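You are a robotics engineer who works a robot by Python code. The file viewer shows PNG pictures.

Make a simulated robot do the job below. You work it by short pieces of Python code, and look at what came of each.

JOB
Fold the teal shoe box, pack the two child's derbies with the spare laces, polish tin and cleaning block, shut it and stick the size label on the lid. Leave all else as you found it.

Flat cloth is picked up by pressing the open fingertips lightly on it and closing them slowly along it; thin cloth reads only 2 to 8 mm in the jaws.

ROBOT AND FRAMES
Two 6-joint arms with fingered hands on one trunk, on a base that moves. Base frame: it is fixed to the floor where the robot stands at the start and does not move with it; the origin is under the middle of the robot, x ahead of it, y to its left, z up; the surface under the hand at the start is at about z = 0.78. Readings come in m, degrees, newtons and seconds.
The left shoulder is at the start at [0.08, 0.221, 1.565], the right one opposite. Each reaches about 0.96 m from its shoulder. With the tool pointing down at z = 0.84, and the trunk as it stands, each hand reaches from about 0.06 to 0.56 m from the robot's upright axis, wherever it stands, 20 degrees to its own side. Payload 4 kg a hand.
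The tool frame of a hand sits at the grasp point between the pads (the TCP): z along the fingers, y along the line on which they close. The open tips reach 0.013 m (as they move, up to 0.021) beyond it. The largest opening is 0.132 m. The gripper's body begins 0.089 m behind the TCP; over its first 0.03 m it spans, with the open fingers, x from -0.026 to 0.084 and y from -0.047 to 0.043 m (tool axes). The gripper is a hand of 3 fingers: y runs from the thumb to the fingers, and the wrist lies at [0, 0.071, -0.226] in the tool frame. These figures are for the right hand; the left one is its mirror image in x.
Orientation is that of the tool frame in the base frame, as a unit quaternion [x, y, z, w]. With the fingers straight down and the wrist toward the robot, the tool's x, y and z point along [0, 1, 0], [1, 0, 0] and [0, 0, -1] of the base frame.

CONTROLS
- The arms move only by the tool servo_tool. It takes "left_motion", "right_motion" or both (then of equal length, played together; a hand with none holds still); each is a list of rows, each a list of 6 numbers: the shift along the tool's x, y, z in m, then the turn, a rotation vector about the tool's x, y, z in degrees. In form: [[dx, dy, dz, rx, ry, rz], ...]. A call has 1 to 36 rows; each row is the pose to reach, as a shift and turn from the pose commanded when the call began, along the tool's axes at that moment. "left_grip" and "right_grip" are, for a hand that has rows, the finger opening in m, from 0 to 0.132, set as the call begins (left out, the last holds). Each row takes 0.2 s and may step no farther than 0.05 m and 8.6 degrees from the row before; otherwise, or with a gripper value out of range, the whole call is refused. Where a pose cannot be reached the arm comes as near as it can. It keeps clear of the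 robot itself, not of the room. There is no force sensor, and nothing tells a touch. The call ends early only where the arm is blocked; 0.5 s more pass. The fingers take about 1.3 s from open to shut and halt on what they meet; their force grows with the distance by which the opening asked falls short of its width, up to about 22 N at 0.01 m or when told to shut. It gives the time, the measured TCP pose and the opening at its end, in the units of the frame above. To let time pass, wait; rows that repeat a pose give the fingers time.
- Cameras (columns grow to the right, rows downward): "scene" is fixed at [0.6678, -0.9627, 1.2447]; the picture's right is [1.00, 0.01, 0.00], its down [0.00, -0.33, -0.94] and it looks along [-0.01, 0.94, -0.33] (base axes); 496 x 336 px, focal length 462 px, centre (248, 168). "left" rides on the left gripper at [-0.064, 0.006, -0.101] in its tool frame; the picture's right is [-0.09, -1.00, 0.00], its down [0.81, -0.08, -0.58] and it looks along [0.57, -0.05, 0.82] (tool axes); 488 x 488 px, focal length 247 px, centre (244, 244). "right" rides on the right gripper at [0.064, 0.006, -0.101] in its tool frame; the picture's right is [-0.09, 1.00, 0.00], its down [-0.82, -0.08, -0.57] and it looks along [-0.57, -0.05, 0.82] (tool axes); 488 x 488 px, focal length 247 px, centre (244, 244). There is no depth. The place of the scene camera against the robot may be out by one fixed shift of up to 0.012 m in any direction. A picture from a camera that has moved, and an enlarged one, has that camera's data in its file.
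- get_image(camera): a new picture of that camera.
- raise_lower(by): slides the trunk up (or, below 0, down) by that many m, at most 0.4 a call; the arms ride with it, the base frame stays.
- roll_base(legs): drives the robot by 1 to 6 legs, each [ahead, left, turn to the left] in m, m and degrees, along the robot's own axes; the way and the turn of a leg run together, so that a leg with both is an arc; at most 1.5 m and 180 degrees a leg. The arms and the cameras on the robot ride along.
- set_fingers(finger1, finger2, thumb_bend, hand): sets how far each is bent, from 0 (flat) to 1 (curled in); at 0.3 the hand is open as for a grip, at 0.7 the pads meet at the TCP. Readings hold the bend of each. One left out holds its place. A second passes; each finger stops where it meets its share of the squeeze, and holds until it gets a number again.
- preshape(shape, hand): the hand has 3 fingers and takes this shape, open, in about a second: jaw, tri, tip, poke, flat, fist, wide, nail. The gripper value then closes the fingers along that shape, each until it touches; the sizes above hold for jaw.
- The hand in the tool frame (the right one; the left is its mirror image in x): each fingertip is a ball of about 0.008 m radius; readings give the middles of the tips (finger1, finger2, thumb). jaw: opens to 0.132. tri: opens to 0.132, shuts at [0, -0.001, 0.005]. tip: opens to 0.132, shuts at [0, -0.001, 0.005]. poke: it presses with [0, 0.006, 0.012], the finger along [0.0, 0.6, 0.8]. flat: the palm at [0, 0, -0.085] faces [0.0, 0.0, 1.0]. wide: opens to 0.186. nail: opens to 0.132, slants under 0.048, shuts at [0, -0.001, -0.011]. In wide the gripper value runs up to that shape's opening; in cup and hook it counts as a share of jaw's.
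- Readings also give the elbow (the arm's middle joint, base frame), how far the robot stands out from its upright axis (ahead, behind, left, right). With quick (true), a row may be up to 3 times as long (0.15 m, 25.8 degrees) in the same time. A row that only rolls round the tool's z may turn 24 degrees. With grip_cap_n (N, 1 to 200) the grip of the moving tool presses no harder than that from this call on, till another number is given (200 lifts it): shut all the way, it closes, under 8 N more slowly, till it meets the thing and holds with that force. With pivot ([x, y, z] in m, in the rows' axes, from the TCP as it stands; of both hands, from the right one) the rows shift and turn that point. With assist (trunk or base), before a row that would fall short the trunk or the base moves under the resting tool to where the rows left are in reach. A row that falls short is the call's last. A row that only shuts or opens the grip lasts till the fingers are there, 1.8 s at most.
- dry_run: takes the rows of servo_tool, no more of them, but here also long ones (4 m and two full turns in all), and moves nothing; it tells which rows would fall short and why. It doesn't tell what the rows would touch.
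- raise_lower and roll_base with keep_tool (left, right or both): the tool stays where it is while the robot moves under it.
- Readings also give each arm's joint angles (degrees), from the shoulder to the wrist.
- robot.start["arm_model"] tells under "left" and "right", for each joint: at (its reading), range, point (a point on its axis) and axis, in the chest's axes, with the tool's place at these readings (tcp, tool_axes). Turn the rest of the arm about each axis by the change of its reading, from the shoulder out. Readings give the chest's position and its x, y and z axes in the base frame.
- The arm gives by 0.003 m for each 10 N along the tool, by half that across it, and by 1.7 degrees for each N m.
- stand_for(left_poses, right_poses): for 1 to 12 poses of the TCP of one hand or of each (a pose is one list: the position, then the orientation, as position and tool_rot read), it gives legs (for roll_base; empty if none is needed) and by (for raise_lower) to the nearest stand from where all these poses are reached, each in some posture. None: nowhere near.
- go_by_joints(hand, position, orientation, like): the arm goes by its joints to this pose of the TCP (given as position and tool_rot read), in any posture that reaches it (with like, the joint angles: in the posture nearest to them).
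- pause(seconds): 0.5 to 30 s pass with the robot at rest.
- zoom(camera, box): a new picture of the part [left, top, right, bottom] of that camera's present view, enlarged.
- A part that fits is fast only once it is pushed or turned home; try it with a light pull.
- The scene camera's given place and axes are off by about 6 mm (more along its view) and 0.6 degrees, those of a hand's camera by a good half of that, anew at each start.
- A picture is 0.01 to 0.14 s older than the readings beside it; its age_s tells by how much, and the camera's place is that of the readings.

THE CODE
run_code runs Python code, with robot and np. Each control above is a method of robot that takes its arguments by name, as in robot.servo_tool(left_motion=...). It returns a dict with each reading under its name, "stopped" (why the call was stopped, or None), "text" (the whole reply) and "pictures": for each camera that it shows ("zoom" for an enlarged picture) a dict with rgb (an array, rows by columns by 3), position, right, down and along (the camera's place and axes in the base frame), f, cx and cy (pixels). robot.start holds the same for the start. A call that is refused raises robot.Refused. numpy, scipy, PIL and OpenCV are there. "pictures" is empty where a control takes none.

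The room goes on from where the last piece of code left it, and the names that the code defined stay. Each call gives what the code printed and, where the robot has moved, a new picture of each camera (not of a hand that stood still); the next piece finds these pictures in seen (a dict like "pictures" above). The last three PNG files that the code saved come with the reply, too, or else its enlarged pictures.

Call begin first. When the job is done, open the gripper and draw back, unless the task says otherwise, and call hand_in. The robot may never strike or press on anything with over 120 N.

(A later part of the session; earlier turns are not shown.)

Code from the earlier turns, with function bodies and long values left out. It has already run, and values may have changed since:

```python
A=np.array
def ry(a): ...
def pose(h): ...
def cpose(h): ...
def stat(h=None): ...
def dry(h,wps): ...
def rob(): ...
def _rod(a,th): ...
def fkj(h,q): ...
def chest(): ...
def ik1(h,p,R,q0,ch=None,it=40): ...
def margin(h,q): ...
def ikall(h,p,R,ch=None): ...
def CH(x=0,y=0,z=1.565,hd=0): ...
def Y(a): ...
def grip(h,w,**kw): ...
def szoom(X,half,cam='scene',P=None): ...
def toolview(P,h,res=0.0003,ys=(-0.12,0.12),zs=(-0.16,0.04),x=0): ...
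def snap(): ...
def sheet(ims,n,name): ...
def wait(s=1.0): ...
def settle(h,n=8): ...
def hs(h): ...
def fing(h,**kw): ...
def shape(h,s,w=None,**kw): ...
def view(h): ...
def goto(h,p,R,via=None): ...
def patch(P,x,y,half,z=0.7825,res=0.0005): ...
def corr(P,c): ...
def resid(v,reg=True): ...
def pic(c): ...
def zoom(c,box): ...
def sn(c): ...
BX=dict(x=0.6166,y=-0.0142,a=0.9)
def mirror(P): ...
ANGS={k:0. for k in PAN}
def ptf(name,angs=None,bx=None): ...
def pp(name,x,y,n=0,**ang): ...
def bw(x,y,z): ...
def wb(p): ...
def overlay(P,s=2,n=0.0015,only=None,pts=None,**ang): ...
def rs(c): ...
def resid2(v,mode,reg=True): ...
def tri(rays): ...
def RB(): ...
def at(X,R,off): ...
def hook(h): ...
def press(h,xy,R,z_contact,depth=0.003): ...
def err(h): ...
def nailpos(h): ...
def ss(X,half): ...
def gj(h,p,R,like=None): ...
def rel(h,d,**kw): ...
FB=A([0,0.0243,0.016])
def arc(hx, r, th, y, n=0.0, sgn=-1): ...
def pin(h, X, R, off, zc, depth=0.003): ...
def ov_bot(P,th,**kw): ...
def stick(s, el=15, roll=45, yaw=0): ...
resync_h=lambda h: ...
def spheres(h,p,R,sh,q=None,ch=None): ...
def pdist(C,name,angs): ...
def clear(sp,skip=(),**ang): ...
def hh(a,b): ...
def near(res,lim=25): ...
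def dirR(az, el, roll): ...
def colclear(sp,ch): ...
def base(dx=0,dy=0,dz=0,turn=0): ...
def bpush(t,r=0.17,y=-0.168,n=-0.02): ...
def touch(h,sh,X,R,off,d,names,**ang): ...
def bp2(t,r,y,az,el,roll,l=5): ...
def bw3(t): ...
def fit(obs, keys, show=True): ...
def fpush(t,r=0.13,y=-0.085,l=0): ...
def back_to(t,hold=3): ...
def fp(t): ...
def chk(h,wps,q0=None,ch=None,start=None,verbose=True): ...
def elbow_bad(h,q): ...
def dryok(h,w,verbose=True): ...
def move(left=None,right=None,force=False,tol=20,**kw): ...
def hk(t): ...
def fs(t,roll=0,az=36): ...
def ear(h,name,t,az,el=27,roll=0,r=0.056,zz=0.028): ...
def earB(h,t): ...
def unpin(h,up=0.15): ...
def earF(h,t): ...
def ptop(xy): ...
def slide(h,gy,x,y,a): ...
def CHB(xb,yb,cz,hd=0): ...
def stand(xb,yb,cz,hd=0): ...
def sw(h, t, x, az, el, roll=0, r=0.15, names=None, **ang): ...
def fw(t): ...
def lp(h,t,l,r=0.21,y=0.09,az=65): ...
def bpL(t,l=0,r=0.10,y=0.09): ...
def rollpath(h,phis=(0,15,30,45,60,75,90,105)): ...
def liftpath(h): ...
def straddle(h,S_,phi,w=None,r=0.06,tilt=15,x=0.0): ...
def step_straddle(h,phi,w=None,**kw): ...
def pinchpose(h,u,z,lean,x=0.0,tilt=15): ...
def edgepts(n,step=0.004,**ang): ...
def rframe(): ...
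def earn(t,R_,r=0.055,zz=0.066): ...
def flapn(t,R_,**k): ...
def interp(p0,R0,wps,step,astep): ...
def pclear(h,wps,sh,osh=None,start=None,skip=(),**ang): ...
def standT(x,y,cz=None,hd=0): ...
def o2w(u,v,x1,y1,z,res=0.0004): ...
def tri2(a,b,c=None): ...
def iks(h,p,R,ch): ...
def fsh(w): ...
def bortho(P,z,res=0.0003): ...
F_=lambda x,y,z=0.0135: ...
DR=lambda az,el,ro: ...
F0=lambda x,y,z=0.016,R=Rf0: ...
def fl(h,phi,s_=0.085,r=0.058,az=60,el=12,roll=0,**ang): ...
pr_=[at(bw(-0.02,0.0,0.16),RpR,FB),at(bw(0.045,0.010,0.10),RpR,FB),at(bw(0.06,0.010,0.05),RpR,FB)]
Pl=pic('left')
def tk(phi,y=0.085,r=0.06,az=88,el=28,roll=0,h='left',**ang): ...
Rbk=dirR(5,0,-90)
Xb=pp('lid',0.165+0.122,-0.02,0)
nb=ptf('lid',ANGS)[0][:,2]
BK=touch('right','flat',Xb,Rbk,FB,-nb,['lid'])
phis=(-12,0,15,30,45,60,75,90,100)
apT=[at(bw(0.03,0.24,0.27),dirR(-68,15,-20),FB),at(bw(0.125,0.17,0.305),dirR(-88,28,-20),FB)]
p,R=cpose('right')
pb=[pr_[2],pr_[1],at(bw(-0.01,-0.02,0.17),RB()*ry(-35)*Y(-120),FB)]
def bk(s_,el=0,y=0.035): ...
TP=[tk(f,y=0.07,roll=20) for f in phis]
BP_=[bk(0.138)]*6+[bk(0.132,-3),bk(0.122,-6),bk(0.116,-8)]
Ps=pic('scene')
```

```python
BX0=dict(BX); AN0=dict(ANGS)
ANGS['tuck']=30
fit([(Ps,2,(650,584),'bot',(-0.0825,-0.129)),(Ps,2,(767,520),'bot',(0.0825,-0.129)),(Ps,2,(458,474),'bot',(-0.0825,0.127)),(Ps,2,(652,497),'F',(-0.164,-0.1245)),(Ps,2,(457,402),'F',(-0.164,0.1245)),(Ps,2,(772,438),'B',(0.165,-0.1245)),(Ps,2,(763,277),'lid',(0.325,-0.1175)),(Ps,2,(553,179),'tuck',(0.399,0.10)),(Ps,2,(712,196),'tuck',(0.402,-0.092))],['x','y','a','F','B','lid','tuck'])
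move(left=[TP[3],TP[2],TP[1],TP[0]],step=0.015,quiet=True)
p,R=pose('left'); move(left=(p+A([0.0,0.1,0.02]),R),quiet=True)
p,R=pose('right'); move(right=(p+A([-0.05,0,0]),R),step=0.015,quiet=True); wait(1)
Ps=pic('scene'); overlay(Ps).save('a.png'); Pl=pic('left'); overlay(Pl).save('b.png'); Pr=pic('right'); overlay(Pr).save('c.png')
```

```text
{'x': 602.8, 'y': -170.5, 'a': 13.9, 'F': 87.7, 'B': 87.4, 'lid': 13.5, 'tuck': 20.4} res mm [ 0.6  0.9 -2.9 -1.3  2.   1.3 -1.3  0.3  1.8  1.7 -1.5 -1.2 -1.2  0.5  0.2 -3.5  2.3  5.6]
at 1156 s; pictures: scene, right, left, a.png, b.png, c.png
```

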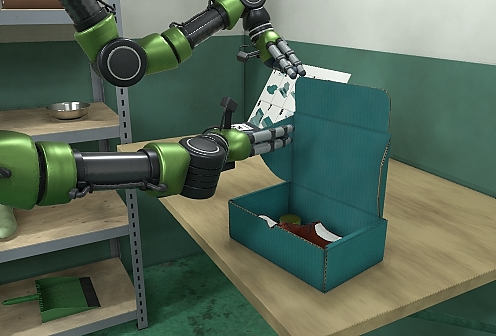

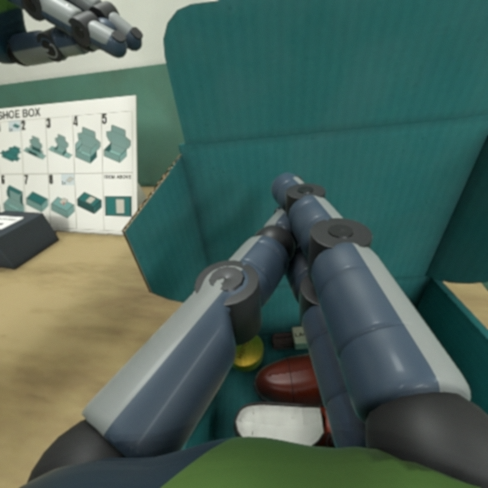

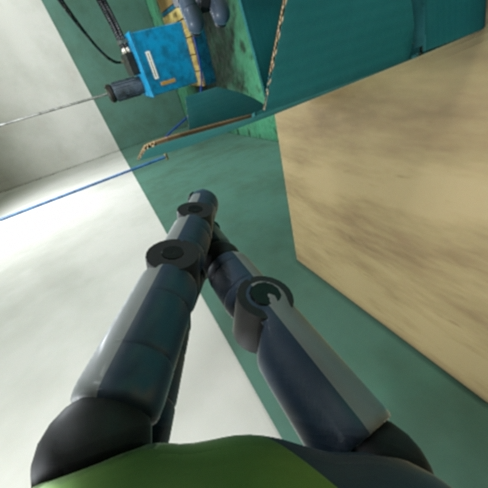

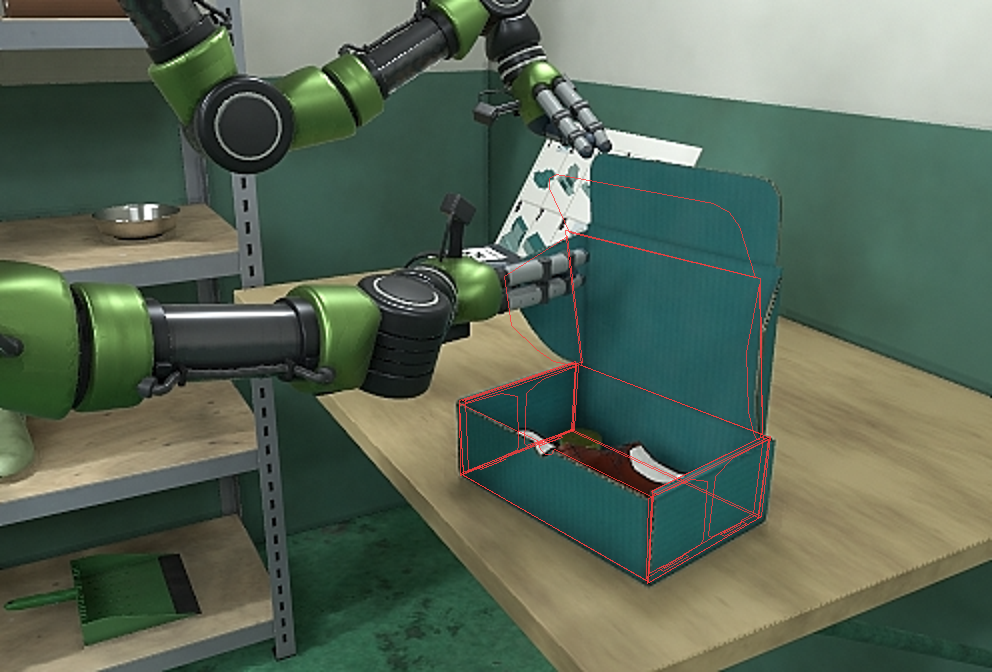

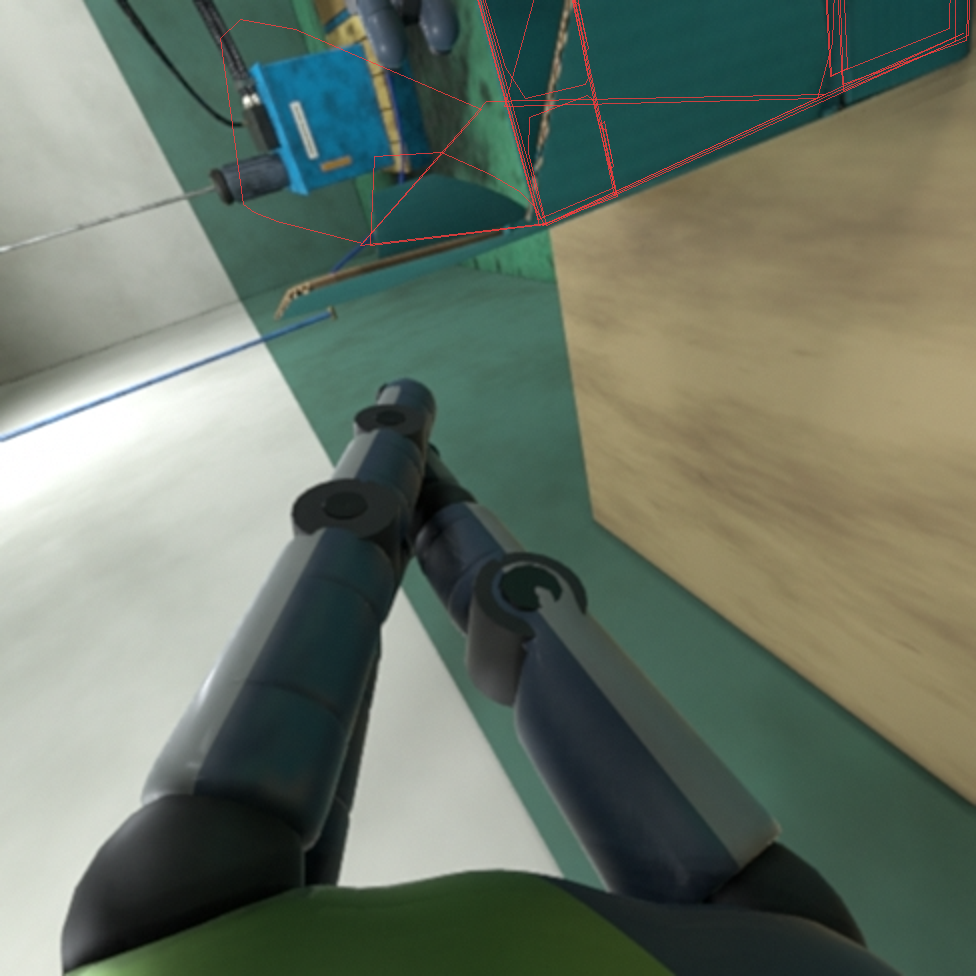

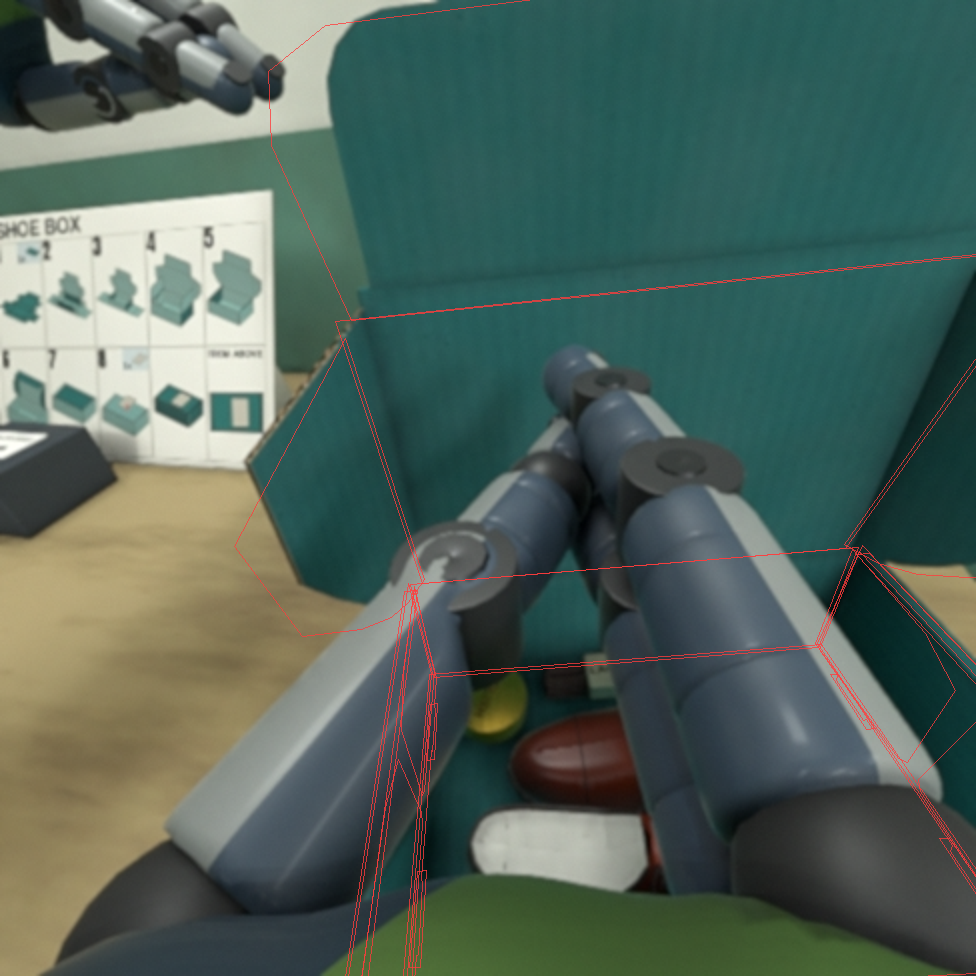

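```python
fit([(Ps,2,(650,584),'bot',(-0.0825,-0.129)),(Ps,2,(767,520),'bot',(0.0825,-0.129)),(Ps,2,(458,474),'bot',(-0.0825,0.127)),(Ps,2,(652,497),'F',(-0.164,-0.1245)),(Ps,2,(457,402),'F',(-0.164,0.1245)),(Ps,2,(772,438),'B',(0.165,-0.1245)),(Ps,2,(781,266),'lid',(0.325,-0.1175)),(Ps,2,(762,176),'tuck',(0.402,-0.092)),(Pr,2,(358,292),'lid',(0.325,0.1175)),(Pr,2,(851,545),'lid',(0.165,-0.1175)),(Pr,2,(248,463),'fL',(0.292,0.191)),(Pr,2,(301,582),'fL',(0.236,0.191))],['x','y','a','F','B','lid','tuck','fL'])
def fork(phi,slop=22,r=0.022,y=-0.02):
    R_=dirR(0,180-ANGS['B']-ANGS['lid']-phi-slop,0)
    return at(pp('tuck',0.325+r,y,0,tuck=phi),R_,A([0,0,0.004]))
Rw=dirR(-75,50,0); PW=lambda z: at(bw(-0.04,0.124,z),Rw,FB)
for st in[(-0.52,0.12,1.54),(-0.55,0.12,1.54),(-0.55,0.05,1.54),(-0.55,0.15,1.48)]:
    ch=CHB(*st); w0=(fork(0)[0]+A([0,0,0.08]),fork(0)[1])
    qs=[q for q in ikall('right',*w0,ch) if q[5]<0]; print(st,iks('left',*PW(0.095),ch)[:2])
    if qs: chk('right',[fork(f) for f in(0,20,40,60,80,105)],qs[0],ch,w0)
sL=spheres('left',*PW(0.095),'flat'); print(near(clear(sL),30))
for f in(0,40,80,103): s=spheres('right',*fork(f),fsh(0.003)); print(f,near(clear(s,tuck=f),30),hh(s,sL))
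```

```text
{'x': 602.8, 'y': -171.5, 'a': 13.5, 'F': 87.7, 'B': 87.2, 'lid': 3.1, 'tuck': 3.4, 'fL': 66.3} res mm [ 0.2  1.6 -2.3 -0.4  2.7  1.3 -1.7  0.8  2.4  1.7 -0.7 -0.4  1.1  2.5  0.4  1.4 -0.9 -1.6 -2.   1.2 -0.6 -0.5  0.3  1.3]
(-0.52, 0.12, 1.54) [([-15, 2, 0, 81, 0, -83, -60], 31, '')]
(-0.55, 0.12, 1.54) [([-14, 6, 0, 76, 0, -82, -61], 32, '')]
(-0.55, 0.05, 1.54) [([-4, 5, 0, 78, 0, -83, -71], 32, '')]
(-0.55, 0.15, 1.48) [([-18, 6, 0, 86, 0, -93, -57], 22, '')]
{'finger': (19, 'SL'), 'tip': (-1, 'spL'), 'thumb': (9, 'spL')}
0 {'finger': (2, 'tuck'), 'tip': (0, 'tuck'), 'thumb': (0, 'tuck')} (156, 'cam', 'wrist')
40 {'finger': (2, 'tuck'), 'tip': (0, 'tuck'), 'thumb': (0, 'tuck')} (117, 'cam', 'wrist')
80 {'finger': (2, 'tuck'), 'tip': (0, 'tuck'), 'thumb': (0, 'tuck')} (106, 'cam', 'finger')
103 {'finger': (2, 'tuck'), 'tip': (0, 'tuck'), 'thumb': (0, 'tuck')} (75, 'cam', 'finger')
at 1156 s; pictures: none, as the robot has not moved
```

```python
for st in[(-0.6,0.12,1.56),(-0.6,0.12,1.62),(-0.55,0.12,1.64),(-0.62,0.12,1.6)]:
    ch=CHB(*st)
    for up,sl in((0.08,22),(0.06,32),(0,22)):
        w0=(fork(0,sl)[0]+A([0,0,up]),fork(0,sl)[1])
        print(st,up,sl,[x for x in iks('right',*w0,ch) if x[0][5]<0])
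    print('   L',iks('left',*PW(0.095),ch)[:1])
print(robot.start.get('text','')[:1500])
```

```text
(-0.6, 0.12, 1.56) 0.08 22 []
(-0.6, 0.12, 1.56) 0.06 32 []
(-0.6, 0.12, 1.56) 0 22 []
   L [([-12, 16, 0, 59, 0, -76, -63], 39, '')]
(-0.6, 0.12, 1.62) 0.08 22 []
(-0.6, 0.12, 1.62) 0.06 32 [([-9, 28, 0, 74, 1, -109, 9], 5, '')]
(-0.6, 0.12, 1.62) 0 22 [([-8, 36, 0, 51, 2, -105, 8], 10, '')]
   L [([-13, 23, 0, 37, 0, -60, -63], 34, '')]
(-0.55, 0.12, 1.64) 0.08 22 []
(-0.55, 0.12, 1.64) 0.06 32 [([-9, 19, 0, 84, 1, -111, 10], 4, '')]
(-0.55, 0.12, 1.64) 0 22 [([-9, 26, 0, 64, 3, -108, 9], 6, '')]
   L [([-14, 15, 0, 46, 0, -61, -61], 44, '')]
(-0.62, 0.12, 1.6) 0.08 22 []
(-0.62, 0.12, 1.6) 0.06 32 [([-8, 31, 0, 71, 1, -110, 9], 4, '')]
(-0.62, 0.12, 1.6) 0 22 [([-8, 40, 0, 47, 2, -105, 8], 9, '')]
   L [([-12, 25, 0, 38, 0, -63, -63], 35, '')]
t: 0.0
left_position: [0.1994, 0.5089, 0.9522]
left_tool_rot: [0.707, 0.707, -0.001, 0.0]
left_width: 0.1319
left_shape: jaw
left_bend: [0.3, 0.3, 0.3]
left_fingertips: [[-0.0119, 0.0741, 0.0049], [0.012, 0.0737, 0.0046], [-0.0003, -0.0748, 0.0034]]
left_joint angles: [56.9, -5.9, 0.0, 100.6, -36.2, -114.3, -66.5]
left_elbow: [0.0777, 0.2177, 1.1872]
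right_position: [0.5953, -0.0168, 0.9882]
right_tool_rot: [0.707, 0.707, -0.001, 0.001]
right_width: 0.1317
right_shape: jaw
right_bend: [0.3, 0.3, 0.3]
right_fingertips: [[0.0113, 0.0745, 0.0046], [-0.0116, 0.0743, 0.0047], [-0.0002, -0.0748, 0.004]]
right_joint angles: [-19.1, 44.7, 0.0, 33.1, 13.5, -115.6, 20.8]
right_elbow: [0.3531, -0.1247, 1.3291]
trunk travel left (down, up): [-0.818, 0.022]
robot x, y, heading: [0.0003, -0.0017, 0.3]
stands out: [0.729, 0.29, 0.563, 0.31]
chest position: [0.0035, 0.0013, 1.5646]
chest axes: [[1.0, 0.0, -0.0023], [0.0, 1.0, -0.0011], [0.0023, 0.0011, 1.0]]
at 1156 s; pictures: none, as the robot has not moved
```

```python
for st in[(-0.58,0.12,1.58),(-0.62,0.12,1.58),(-0.55,0.12,1.58)]:
    ch=CHB(*st)
    for f0 in(15,20,25):
        w1=fork(f0); w0=(w1[0]+A([0,0,0.05])-RB().apply([0.0,0,0]),dirR(0,42,0))
        qs=[q for q in ikall('right',*w0,ch) if q[5]<0]
        print(st,f0,end=' ')
        if qs: chk('right',[w1]+[fork(f) for f in(40,60,80,105)],qs[0],ch,w0)
        else: print('none')
w1=fork(20); w0=(w1[0]+A([0,0,0.05]),dirR(0,42,0)); wA=(w0[0]+RB().apply([-0.06,0,0.0]),dirR(0,30,0))
pclear('right',[w0,w1],fsh(0.07),start=wA); print(clear(spheres('right',*w1,fsh(0.07))))
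```

```text
(-0.58, 0.12, 1.58) 15 right FAIL wp 4 at [ 0.6659 -0.1769  1.0166] q [ -13.   16.    0.   26. -162.  -46.  168.] jump 6 
(-0.58, 0.12, 1.58) 20 right FAIL wp 4 at [ 0.6659 -0.1769  1.0166] q [ -13.   16.    0.   26. -162.  -46.  168.] jump 6 
(-0.58, 0.12, 1.58) 25 right FAIL wp 4 at [ 0.6659 -0.1769  1.0166] q [ -13.   16.    0.   26. -162.  -46.  168.] jump 6 
(-0.62, 0.12, 1.58) 15 right FAIL wp 4 at [ 0.665  -0.1772  1.0255] q [ -13.    7.    0.   56. -106.  -12.  112.] jump 46 
(-0.62, 0.12, 1.58) 20 right FAIL wp 4 at [ 0.665  -0.1772  1.0255] q [ -13.    7.    0.   56. -106.  -12.  112.] jump 46 
(-0.62, 0.12, 1.58) 25 right FAIL wp 4 at [ 0.665  -0.1772  1.0255] q [ -13.    7.    0.   56. -106.  -12.  112.] jump 46 
(-0.55, 0.12, 1.58) 15 right ok margin 3 [ -15.   18.    0.   18. -161.  -53.  169.]
(-0.55, 0.12, 1.58) 20 right ok margin 3 [ -15.   18.    0.   18. -161.  -53.  169.]
(-0.55, 0.12, 1.58) 25 right ok margin 3 [ -15.   18.    0.   18. -161.  -53.  169.]
 wp 0 (19, 'tuck', 'tip') 
 wp 1 (3, 'tuck', 'finger') 
{'finger': (3, 'tuck'), 'tip': (14, 'tuck'), 'thumb': (30, 'lid'), 'palm': (57, 'tuck'), 'cuff': (66, 'tuck'), 'cam': (58, 'tuck'), 'wrist': (131, 'tuck')}
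at 1156 s; pictures: none, as the robot has not moved
```

```python
def fork(phi,slop=22,r=0.022,y=-0.01,d=15):
    R_=dirR(0,180-ANGS['B']-ANGS['lid']-phi-slop,0)
    Rd=R_*ry(d)
    if (RB().inv()*Rd).apply([0,0,1])[1]<0: Rd=R_*ry(-d)
    return at(pp('tuck',0.325+r,y,0,tuck=phi),Rd,A([0,0,0.004]))
for st in[(-0.56,0.12,1.58),(-0.56,0.22,1.58),(-0.56,0.28,1.58),(-0.6,0.25,1.58)]:
    ch=CHB(*st)
    w1=fork(20); w0=(w1[0]+A([0,0,0.05]),fork(27)[1])
    qs=[q for q in ikall('right',*w0,ch) if q[5]<0]
    print(st,end=' ')
    if qs: chk('right',[w1]+[fork(f) for f in(40,60,80,105)],qs[0],ch,w0)
    else: print('none')
    print('    L',iks('left',*PW(0.095),ch)[:2])
for f in(20,40,80,103): s=spheres('right',*fork(f),fsh(0.003)); print(f,near(clear(s,tuck=f),30),hh(s,sL))
wA=(w0[0]+RB().apply([-0.06,0,0.0]),fork(40)[1]); pclear('right',[w0,w1],fsh(0.07),start=wA)
```

```text
(-0.56, 0.12, 1.58) right FAIL wp 4 at [ 0.663  -0.1684  1.0255] q [  -6.   -3.    0.   69.   99.   -6. -107.] jump 63 
    L [([-14, 10, 0, 64, 0, -74, -61], 40, '')]
(-0.56, 0.22, 1.58) right FAIL wp 4 at [ 0.6639 -0.1682  1.0167] q [  12.   21.    0.   13.  151.  -55. -172.] jump 27 
    L [([-26, 17, 0, 55, 0, -72, -49], 43, '')]
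(-0.56, 0.28, 1.58) right FAIL wp 4 at [ 0.6639 -0.1682  1.0167] q [  21.   28.    0.    2.  143.  -61. -172.] jump 32 
    L [([-32, 23, 0, 45, 0, -68, -43], 43, '')]
(-0.6, 0.25, 1.58) right FAIL wp 4 at [ 0.6637 -0.1683  1.0189] q [  15.   25.    0.   12.  144.  -49. -167.] jump 27 
    L [([-27, 29, 0, 36, 0, -65, -48], 33, '')]
20 {'finger': (1, 'tuck'), 'tip': (-1, 'tuck'), 'thumb': (0, 'tuck')} (151, 'cam', 'wrist')
40 {'finger': (1, 'tuck'), 'tip': (-1, 'tuck'), 'thumb': (0, 'tuck')} (137, 'cam', 'wrist')
80 {'finger': (1, 'tuck'), 'tip': (-1, 'tuck'), 'thumb': (0, 'tuck')} (123, 'cam', 'finger')
103 {'finger': (1, 'tuck'), 'tip': (-1, 'tuck'), 'thumb': (0, 'tuck')} (94, 'cam', 'tip')
 wp 0 (18, 'tuck', 'tip') 
 wp 1 (3, 'tuck', 'finger')
at 1156 s; pictures: none, as the robot has not moved
```

```python
import io,contextlib
res=[]
for d in(15,25):
 for cz in(1.48,1.52,1.55):
  for xb in(-0.5,-0.55):
   for yb in(0.15,0.27):
    for f0 in(22,30):
        ch=CHB(xb,yb,cz)
        w1=fork(f0,d=d); w0=(w1[0]+A([0,0,0.05]),fork(f0+7,d=d)[1])
        q,ok=ik1('right',*w0,[10,10,0,95,20,-100,-10],ch)
        if not ok: continue
        f=io.StringIO()
        with contextlib.redirect_stdout(f): ok,qe=chk('right',[w1]+[fork(x,d=d) for x in(40,60,80,105)],q,ch,w0)
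        if ok: print(d,cz,xb,yb,f0,np.round(q),f.getvalue().strip())
```

```text
15 1.48 -0.5 0.15 30 [  -0.    0.    0.  124.   12. -106.   -6.] right ok margin 8 [  -1.  -11.    0.   79.  149.  -21. -160.]
15 1.48 -0.5 0.27 30 [  19.    3.    0.  121.   18. -109.  -22.] right ok margin 5 [  24.   -8.    0.   76.  113.  -39. -130.]
15 1.48 -0.55 0.15 22 [  -0.   13.    0.  113.   12. -114.   -4.] right ok margin 1 [  -0.   -4.    0.   72.  148.  -21. -160.]
15 1.48 -0.55 0.15 30 [  -0.    7.    0.  116.   12. -104.   -6.] right ok margin 10 [  -0.   -4.    0.   72.  148.  -21. -160.]
15 1.48 -0.55 0.27 30 [  17.   10.    0.  113.   17. -107.  -21.] right ok margin 7 [  20.   -0.    0.   68.  116.  -36. -133.]
15 1.52 -0.5 0.15 22 [  -0.    3.    0.  118.   12. -110.   -5.] right ok margin 3 [  -1.   -8.    0.   68.  156.  -28. -169.]
15 1.52 -0.5 0.15 30 [ -0.  -3.   0. 120.  11. -99.  -8.] right ok margin 3 [  -1.   -8.    0.   68.  156.  -28. -169.]
15 1.52 -0.5 0.27 22 [  18.    5.    0.  115.   15. -113.  -22.] right ok margin 2 [  24.   -4.    0.   64.  121.  -42. -141.]
15 1.52 -0.5 0.27 30 [  19.    0.    0.  117.   17. -103.  -25.] right ok margin 11 [  24.   -4.    0.   64.  121.  -42. -141.]
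15 1.52 -0.55 0.15 22 [  -0.   10.    0.  109.   12. -108.   -6.] right ok margin 3 [  -0.    0.    0.   59.  157.  -29. -169.]
15 1.52 -0.55 0.15 30 [ -0.   5.   0. 112.  11. -98.  -8.] right ok margin 3 [  -0.    0.    0.   59.  157.  -29. -169.]
15 1.52 -0.55 0.27 22 [  16.   12.    0.  106.   15. -111.  -20.] right ok margin 4 [  20.    4.    0.   55.  126.  -41. -145.]
15 1.52 -0.55 0.27 30 [  17.    7.    0.  109.   16. -101.  -23.] right ok margin 13 [  20.    4.    0.   55.  126.  -41. -145.]
15 1.55 -0.5 0.27 22 [  18.    4.    0.  111.   15. -108.  -23.] right ok margin 7 [  24.    0.    0.   53.  127.  -46. -149.]
15 1.55 -0.5 0.27 30 [ 19.  -1.   0. 113.  17. -98. -26.] right ok margin 16 [  24.    0.    0.   53.  127.  -46. -149.]
15 1.55 -0.55 0.27 22 [  16.   11.    0.  102.   14. -106.  -22.] right ok margin 9 [  20.    9.    0.   42.  133.  -46. -154.]
15 1.55 -0.55 0.27 30 [ 17.   6.   0. 105.  16. -96. -24.] right ok margin 18 [  20.    9.    0.   42.  133.  -46. -154.]
25 1.48 -0.5 0.15 30 [   6.    2.    0.  121.   21. -107.  -16.] right ok margin 7 [   7.  -10.    0.   79.  117.  -30. -138.]
25 1.48 -0.5 0.27 30 [  24.    6.    0.  116.   26. -113.  -31.] right ok margin 2 [  29.   -4.    0.   74.  101.  -49. -127.]
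25 1.48 -0.55 0.15 22 [   5.   14.    0.  109.   21. -115.  -12.] right ok margin 0 [   6.   -2.    0.   72.  119.  -29. -139.]
25 1.48 -0.55 0.15 30 [   5.    9.    0.  113.   21. -106.  -16.] right ok margin 9 [   6.   -2.    0.   72.  119.  -29. -139.]
25 1.48 -0.55 0.27 30 [  21.   12.    0.  108.   25. -110.  -30.] right ok margin 5 [  25.    3.    0.   66.  104.  -46. -130.]
25 1.52 -0.5 0.15 22 [   5.    4.    0.  115.   21. -111.  -14.] right ok margin 4 [   7.   -6.    0.   68.  128.  -34. -150.]
25 1.52 -0.5 0.15 30 [   6.   -1.    0.  117.   21. -101.  -18.] right ok margin 13 [   7.   -6.    0.   68.  128.  -34. -150.]
25 1.52 -0.5 0.27 30 [  24.    4.    0.  112.   25. -107.  -34.] right ok margin 8 [  29.   -0.    0.   62.  108.  -51. -138.]
25 1.52 -0.55 0.15 22 [   5.   11.    0.  106.   21. -109.  -15.] right ok margin 6 [   6.    1.    0.   60.  130.  -33. -152.]
25 1.52 -0.55 0.15 30 [  5.   6.   0. 109.  20. -99. -18.] right ok margin 15 [   6.    1.    0.   60.  130.  -33. -152.]
25 1.52 -0.55 0.27 22 [  20.   15.    0.  101.   22. -112.  -29.] right ok margin 3 [  25.    7.    0.   53.  112.  -49. -141.]
25 1.52 -0.55 0.27 30 [  21.   10.    0.  103.   24. -104.  -32.] right ok margin 11 [  25.    7.    0.   53.  112.  -49. -141.]
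25 1.55 -0.5 0.15 22 [   5.    2.    0.  111.   20. -106.  -16.] right ok margin 9 [   7.   -3.    0.   58.  134.  -38. -159.]
25 1.55 -0.5 0.15 30 [  6.  -2.   0. 113.  20. -96. -20.] right ok margin 13 [   7.   -3.    0.   58.  134.  -38. -159.]
25 1.55 -0.5 0.27 22 [  22.    7.    0.  106.   22. -111.  -32.] right ok margin 4 [  29.    4.    0.   51.  113.  -54. -146.]
25 1.55 -0.5 0.27 30 [  24.    2.    0.  108.   24. -102.  -36.] right ok margin 13 [  29.    4.    0.   51.  113.  -54. -146.]
25 1.55 -0.55 0.15 22 [   5.   10.    0.  102.   20. -104.  -16.] right ok margin 10 [   6.    6.    0.   48.  137.  -38. -162.]
25 1.55 -0.55 0.15 30 [  5.   5.   0. 105.  20. -95. -20.] right ok margin 10 [   6.    6.    0.   48.  137.  -38. -162.]
25 1.55 -0.55 0.27 22 [  20.   14.    0.   97.   22. -108.  -31.] right ok margin 7 [  25.   13.    0.   39.  118.  -52. -151.]
25 1.55 -0.55 0.27 30 [  21.    9.    0.  100.   24. -100.  -34.] right ok margin 15 [  25.   13.    0.   39.  118.  -52. -151.]
at 1156 s; pictures: none, as the robot has not moved
```

```python
p,R=pose('right'); move(right=(p+A([-0.03,0,0]),R),quiet=True)
p,R=pose('left'); move(left=(p+A([-0.02,0.06,-0.04]),dirR(-80,28,-10)),quiet=True)
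pT=bw(-0.54,0.27,0); standT(pT[0],pT[1],1.55,BX['a']); stat()
wl=[at(bw(-0.04,0.2,0.24),dirR(-75,40,0),FB),PW(0.15),PW(0.11)]
pclear('left',wl,'flat','flat'); print(chk('left',wl+[PW(0.09)])[0])
w1=fork(22); w0=(w1[0]+A([0,0,0.05]),fork(29)[1]); wA=(w0[0]+RB().apply([-0.05,0,0.0]),fork(50)[1])
wB=(wA[0]+RB().apply([-0.01,0,-0.01]),dirR(10,10,-45))
print(chk('right',[wB,wA,w0,w1]+[fork(x) for x in(40,60,80,105)])[0]); pclear('right',[wB,wA,w0,w1],fsh(0.07))
```

```text
None
None
robot T [ 0.0144 -0.0323] 13.8 chest z 1.5485
left p [0.5501 0.2369 1.1352] err mm [0. 0. 0.] deg 0.0 z [ 0.53 -0.71 -0.47] y [ 0.14 -0.47  0.87] w 0.0 q [8.4, 10.6, 0.0, 105.5, 20.3, -102.8, -74.8]
right p [0.4646 0.0101 1.0959] err mm [0. 0. 0.] deg 0.0 z [ 0.9   0.44 -0.  ] y [ 0.44 -0.9  -0.  ] w 0.0 q [-14.3, -31.3, 0.0, 108.9, 105.1, -39.7, -19.5]
 wp 0 (69, 'fL', 'tip') (33, 'finger', 'tip')
 wp 1 (37, 'fL', 'tip') (-4, 'wrist', 'tip')
 wp 2 (14, 'spL', 'tip') (-17, 'wrist', 'tip')
left ok margin 13 [-33.  16.   0.  61.   0. -77. -42.]
True
right ok margin 8 [  22.    6.    0.   46.  130.  -45. -152.]
True
 wp 0 (42, 'tuck', 'tip') 
 wp 1 (39, 'tuck', 'tip') 
 wp 2 (20, 'tuck', 'tip') 
 wp 3 (2, 'tuck', 'finger')
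at 1163 s; pictures: scene, right, left
```

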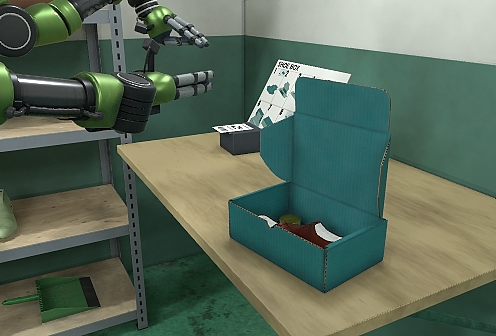

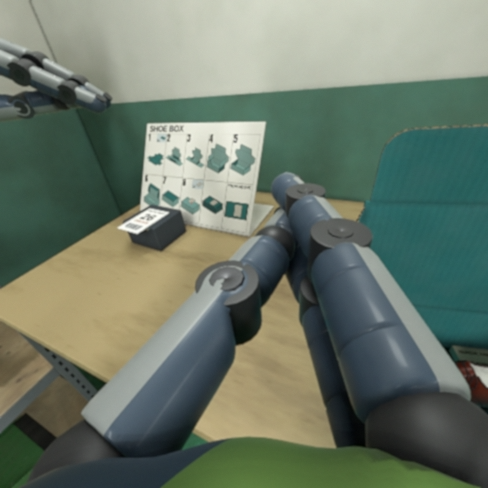

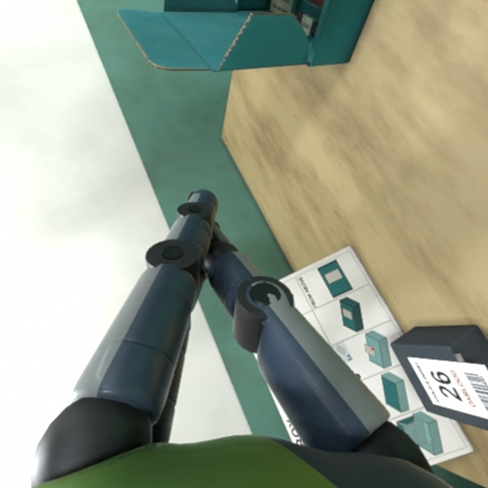

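```python
move(right=wB,quiet=True); move(right=wA,quiet=True); shape('right','jaw',0.07)
pclear('left',wl,'flat',fsh(0.07))
qL=chk('left',wl+[PW(0.092)],verbose=False)[1]
for f in(22,60,105):
    qR=chk('right',[w0,w1]+[fork(x) for x in(30,40,60,80,105) if x<=f],verbose=False)[1]; print(f,hh(spheres('right',*fork(f),fsh(0.003),qR),spheres('left',*PW(0.092),'flat',qL)))
move(left=wl,step=0.03,quiet=True)
pin('left',bw(-0.04,0.124,0),Rw,FB,0.875,0.004)
overlay(pic('left'),only=['SL','spL','bot']).save('a.png'); overlay(pic('right')).save('b.png')
```

```text
right [[0.0118, 0.043, 0.0045], [-0.0119, 0.0436, 0.0053], [-0.0003, -0.0442, 0.0045]] [0.49, 0.49, 0.49] 0.07
 wp 0 (69, 'fL', 'tip') (185, 'tip', 'cam')
 wp 1 (37, 'fL', 'tip') (134, 'wrist', 'cam')
 wp 2 (14, 'spL', 'tip') (135, 'wrist', 'cam')
22 (149, 'cam', 'wrist')
60 (137, 'cam', 'wrist')
105 (92, 'cam', 'tip')
left pin err [-0.1 -1.1  3.7] [0.8744 0.8729 0.8841]
at 1177 s; pictures: scene, right, left, a.png, b.png
```

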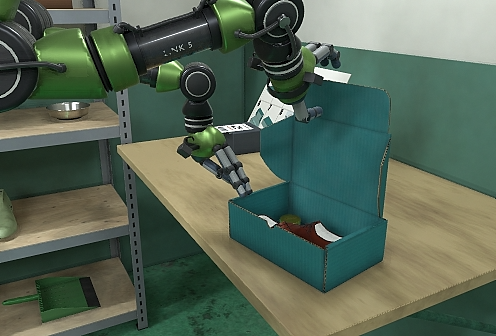

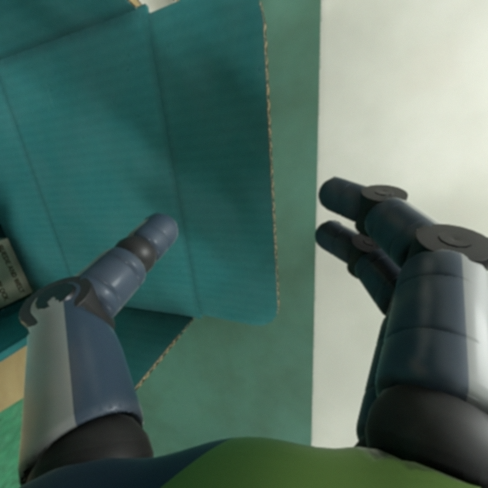

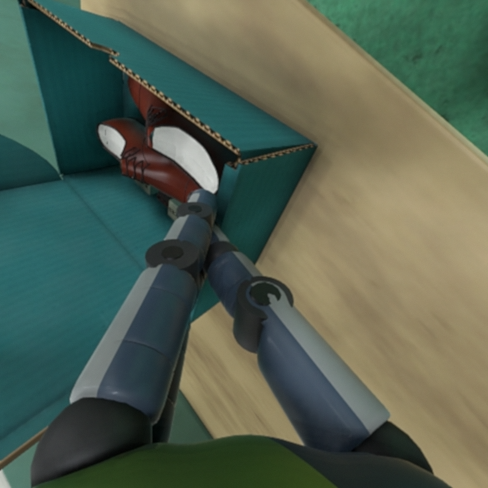

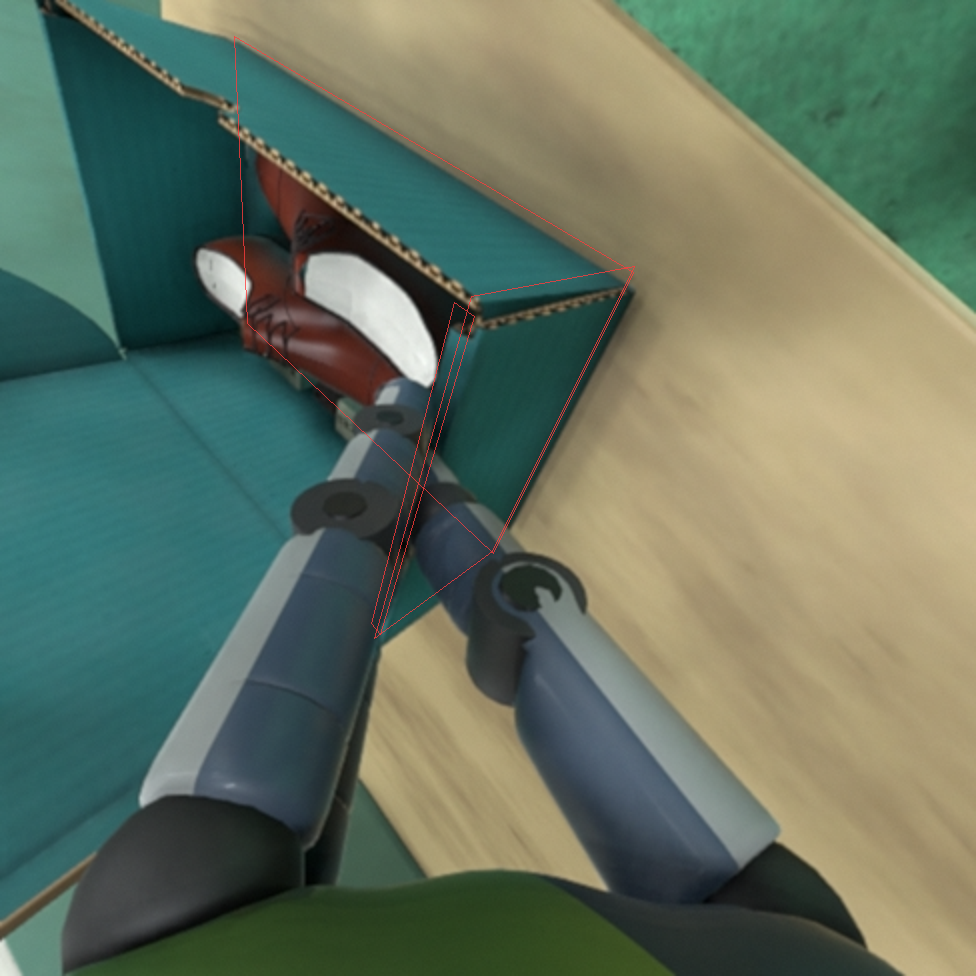

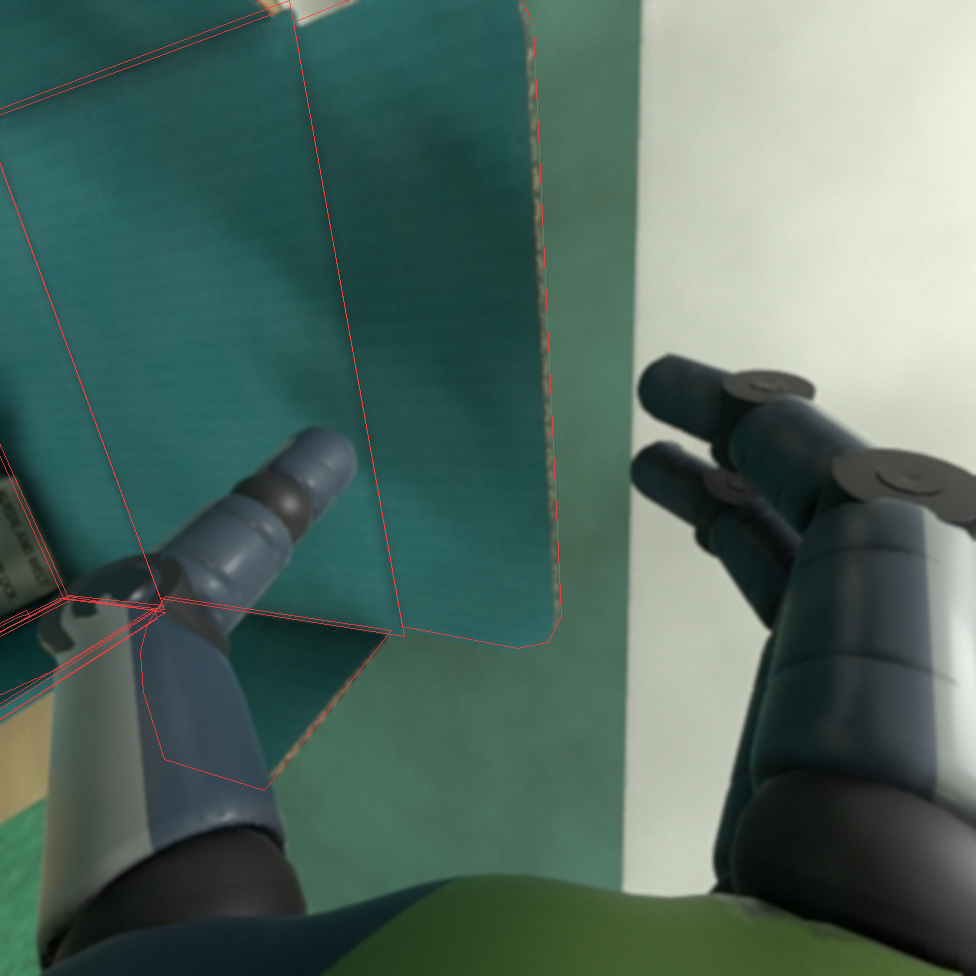

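```python
move(right=[w0,w1],step=0.012,astep=5,quiet=True)
grip('right',0.0,grip_cap_n=10); wait(0.5); hs('right')
Pa=pic('right')
move(right=[fork(35),fork(50)],step=0.004,astep=4,track=True,quiet=True); hs('right'); print(err('right'),err('left'))
Pr=pic('right');Ps=pic('scene')
sheet([overlay(Pa,only=['lid','tuck','fL','fR'],tuck=22),overlay(Pr,only=['lid','tuck','fL','fR'],tuck=50)],2,'a.png'); overlay(Ps,tuck=50).save('b.png')
```

```text
right [[0.0122, 0.0218, 0.0035], [-0.0124, 0.0183, 0.0037], [-0.0008, 0.0005, 0.0021]] [0.62, 0.65, 0.7] 0.009
right [[0.0122, 0.0218, 0.0035], [-0.0124, 0.0183, 0.0037], [-0.0008, 0.0005, 0.0021]] [0.62, 0.65, 0.7] 0.0086
[ 1.1293  0.0138 -0.9027] [ 0.0316 -1.1047  3.463 ]
at 1186 s; pictures: scene, right, a.png, b.png
```

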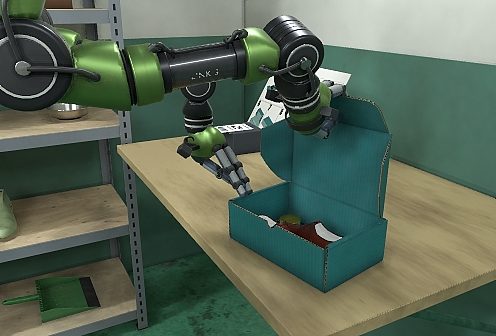

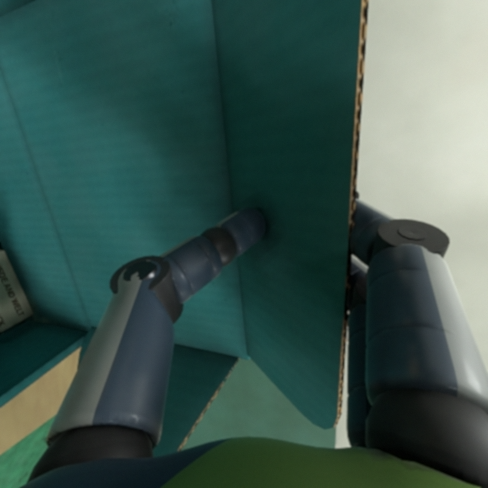

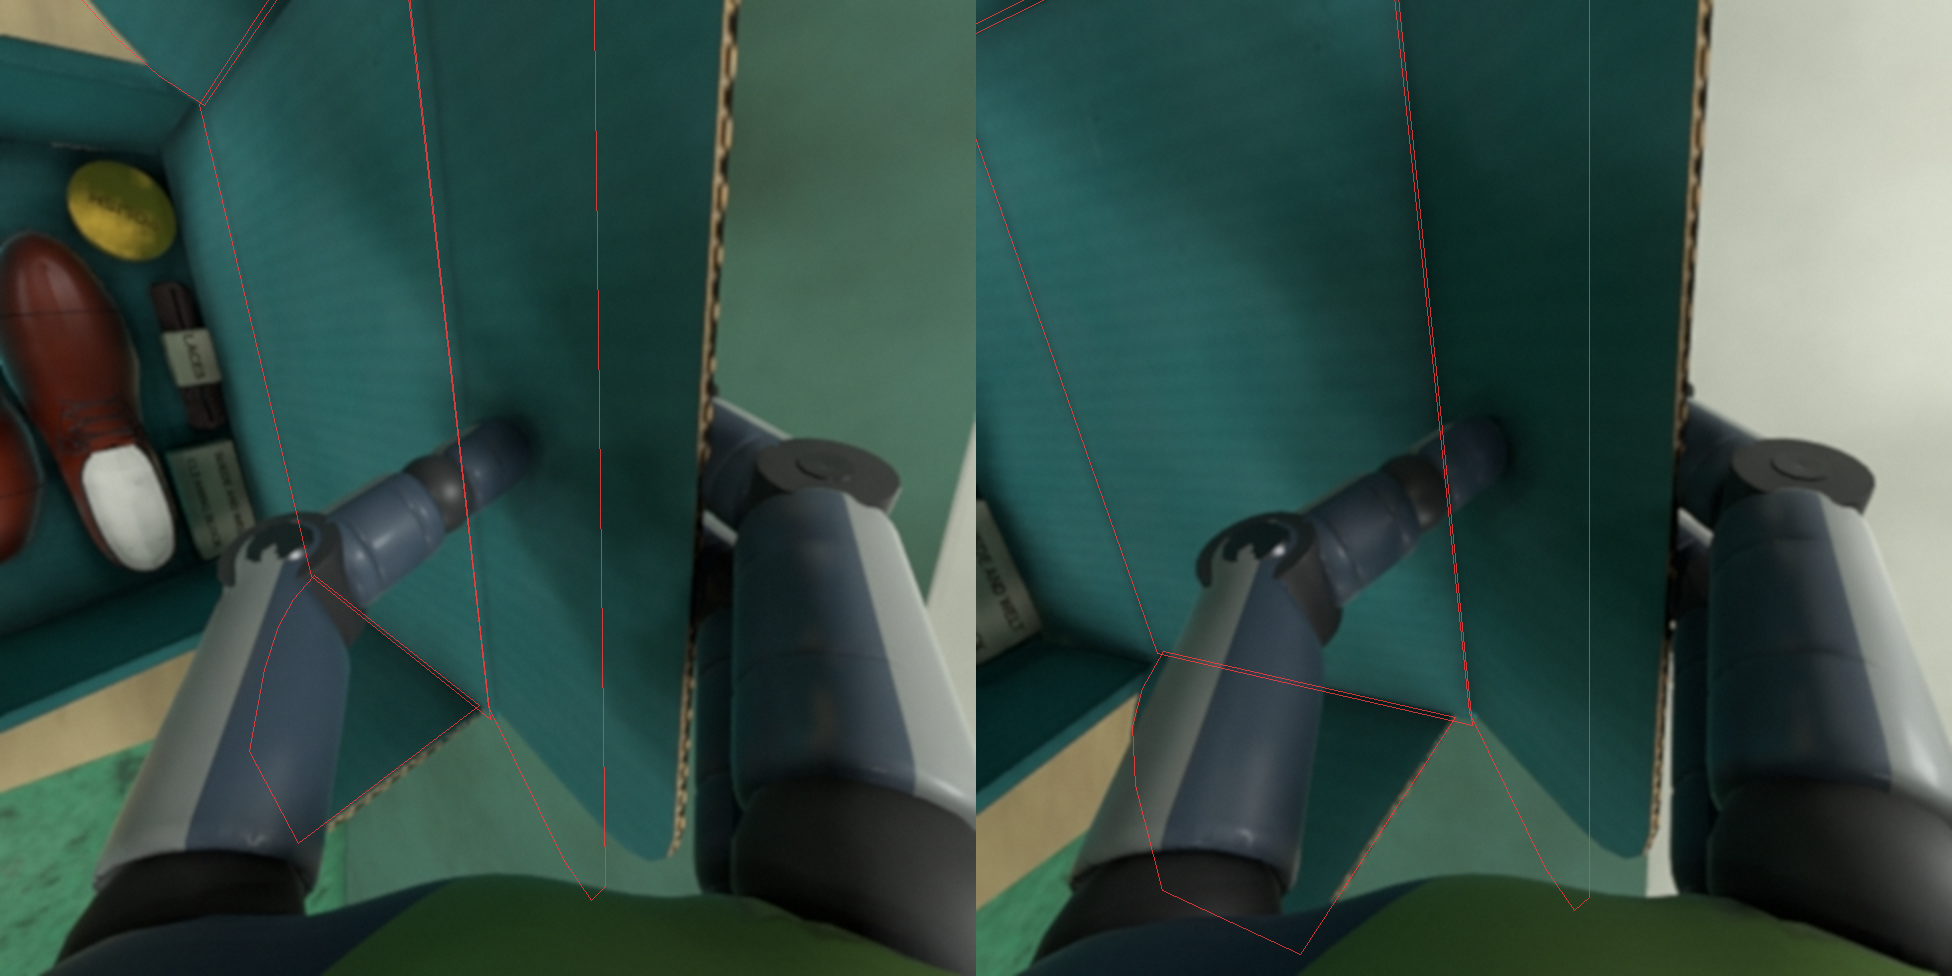

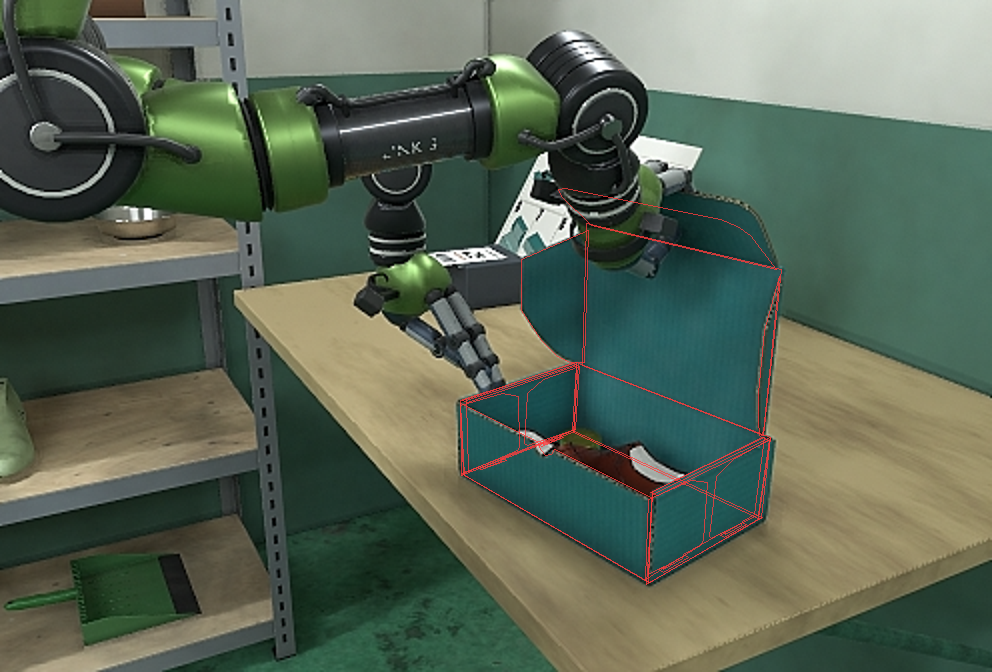

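```python
grip('right',0.0,grip_cap_n=20); wait(0.5); hs('right')
print(chk('right',[fork(x) for x in(65,85,105,112,120)])[0])
move(right=[fork(65),fork(75),fork(85)],step=0.004,astep=4,track=True,quiet=True); hs('right'); print(err('right'),err('left'))
Pr=pic('right');Ps=pic('scene')
sheet([overlay(Pr,only=['lid','tuck','fL','fR'],tuck=75),overlay(Ps,tuck=75)],2,'a.png')
```

```text
right [[0.0125, 0.0199, 0.0038], [-0.0113, 0.0168, 0.0046], [0.0002, 0.0013, 0.0031]] [0.63, 0.66, 0.7] 0.0068
right FAIL wp 4 at [ 0.6659 -0.1677  1.0123] q [  20.   22.    0.   13.  147.  -67. -172.] jump 5 
False
right [[0.0125, 0.0199, 0.0038], [-0.0113, 0.0168, 0.0046], [-0.0003, 0.0007, 0.0027]] [0.63, 0.66, 0.7] 0.0063
[ 0.8687  0.4761 -0.2231] [ 1.7781 -1.0052  2.563 ]
at 1190 s; pictures: scene, right, a.png
```

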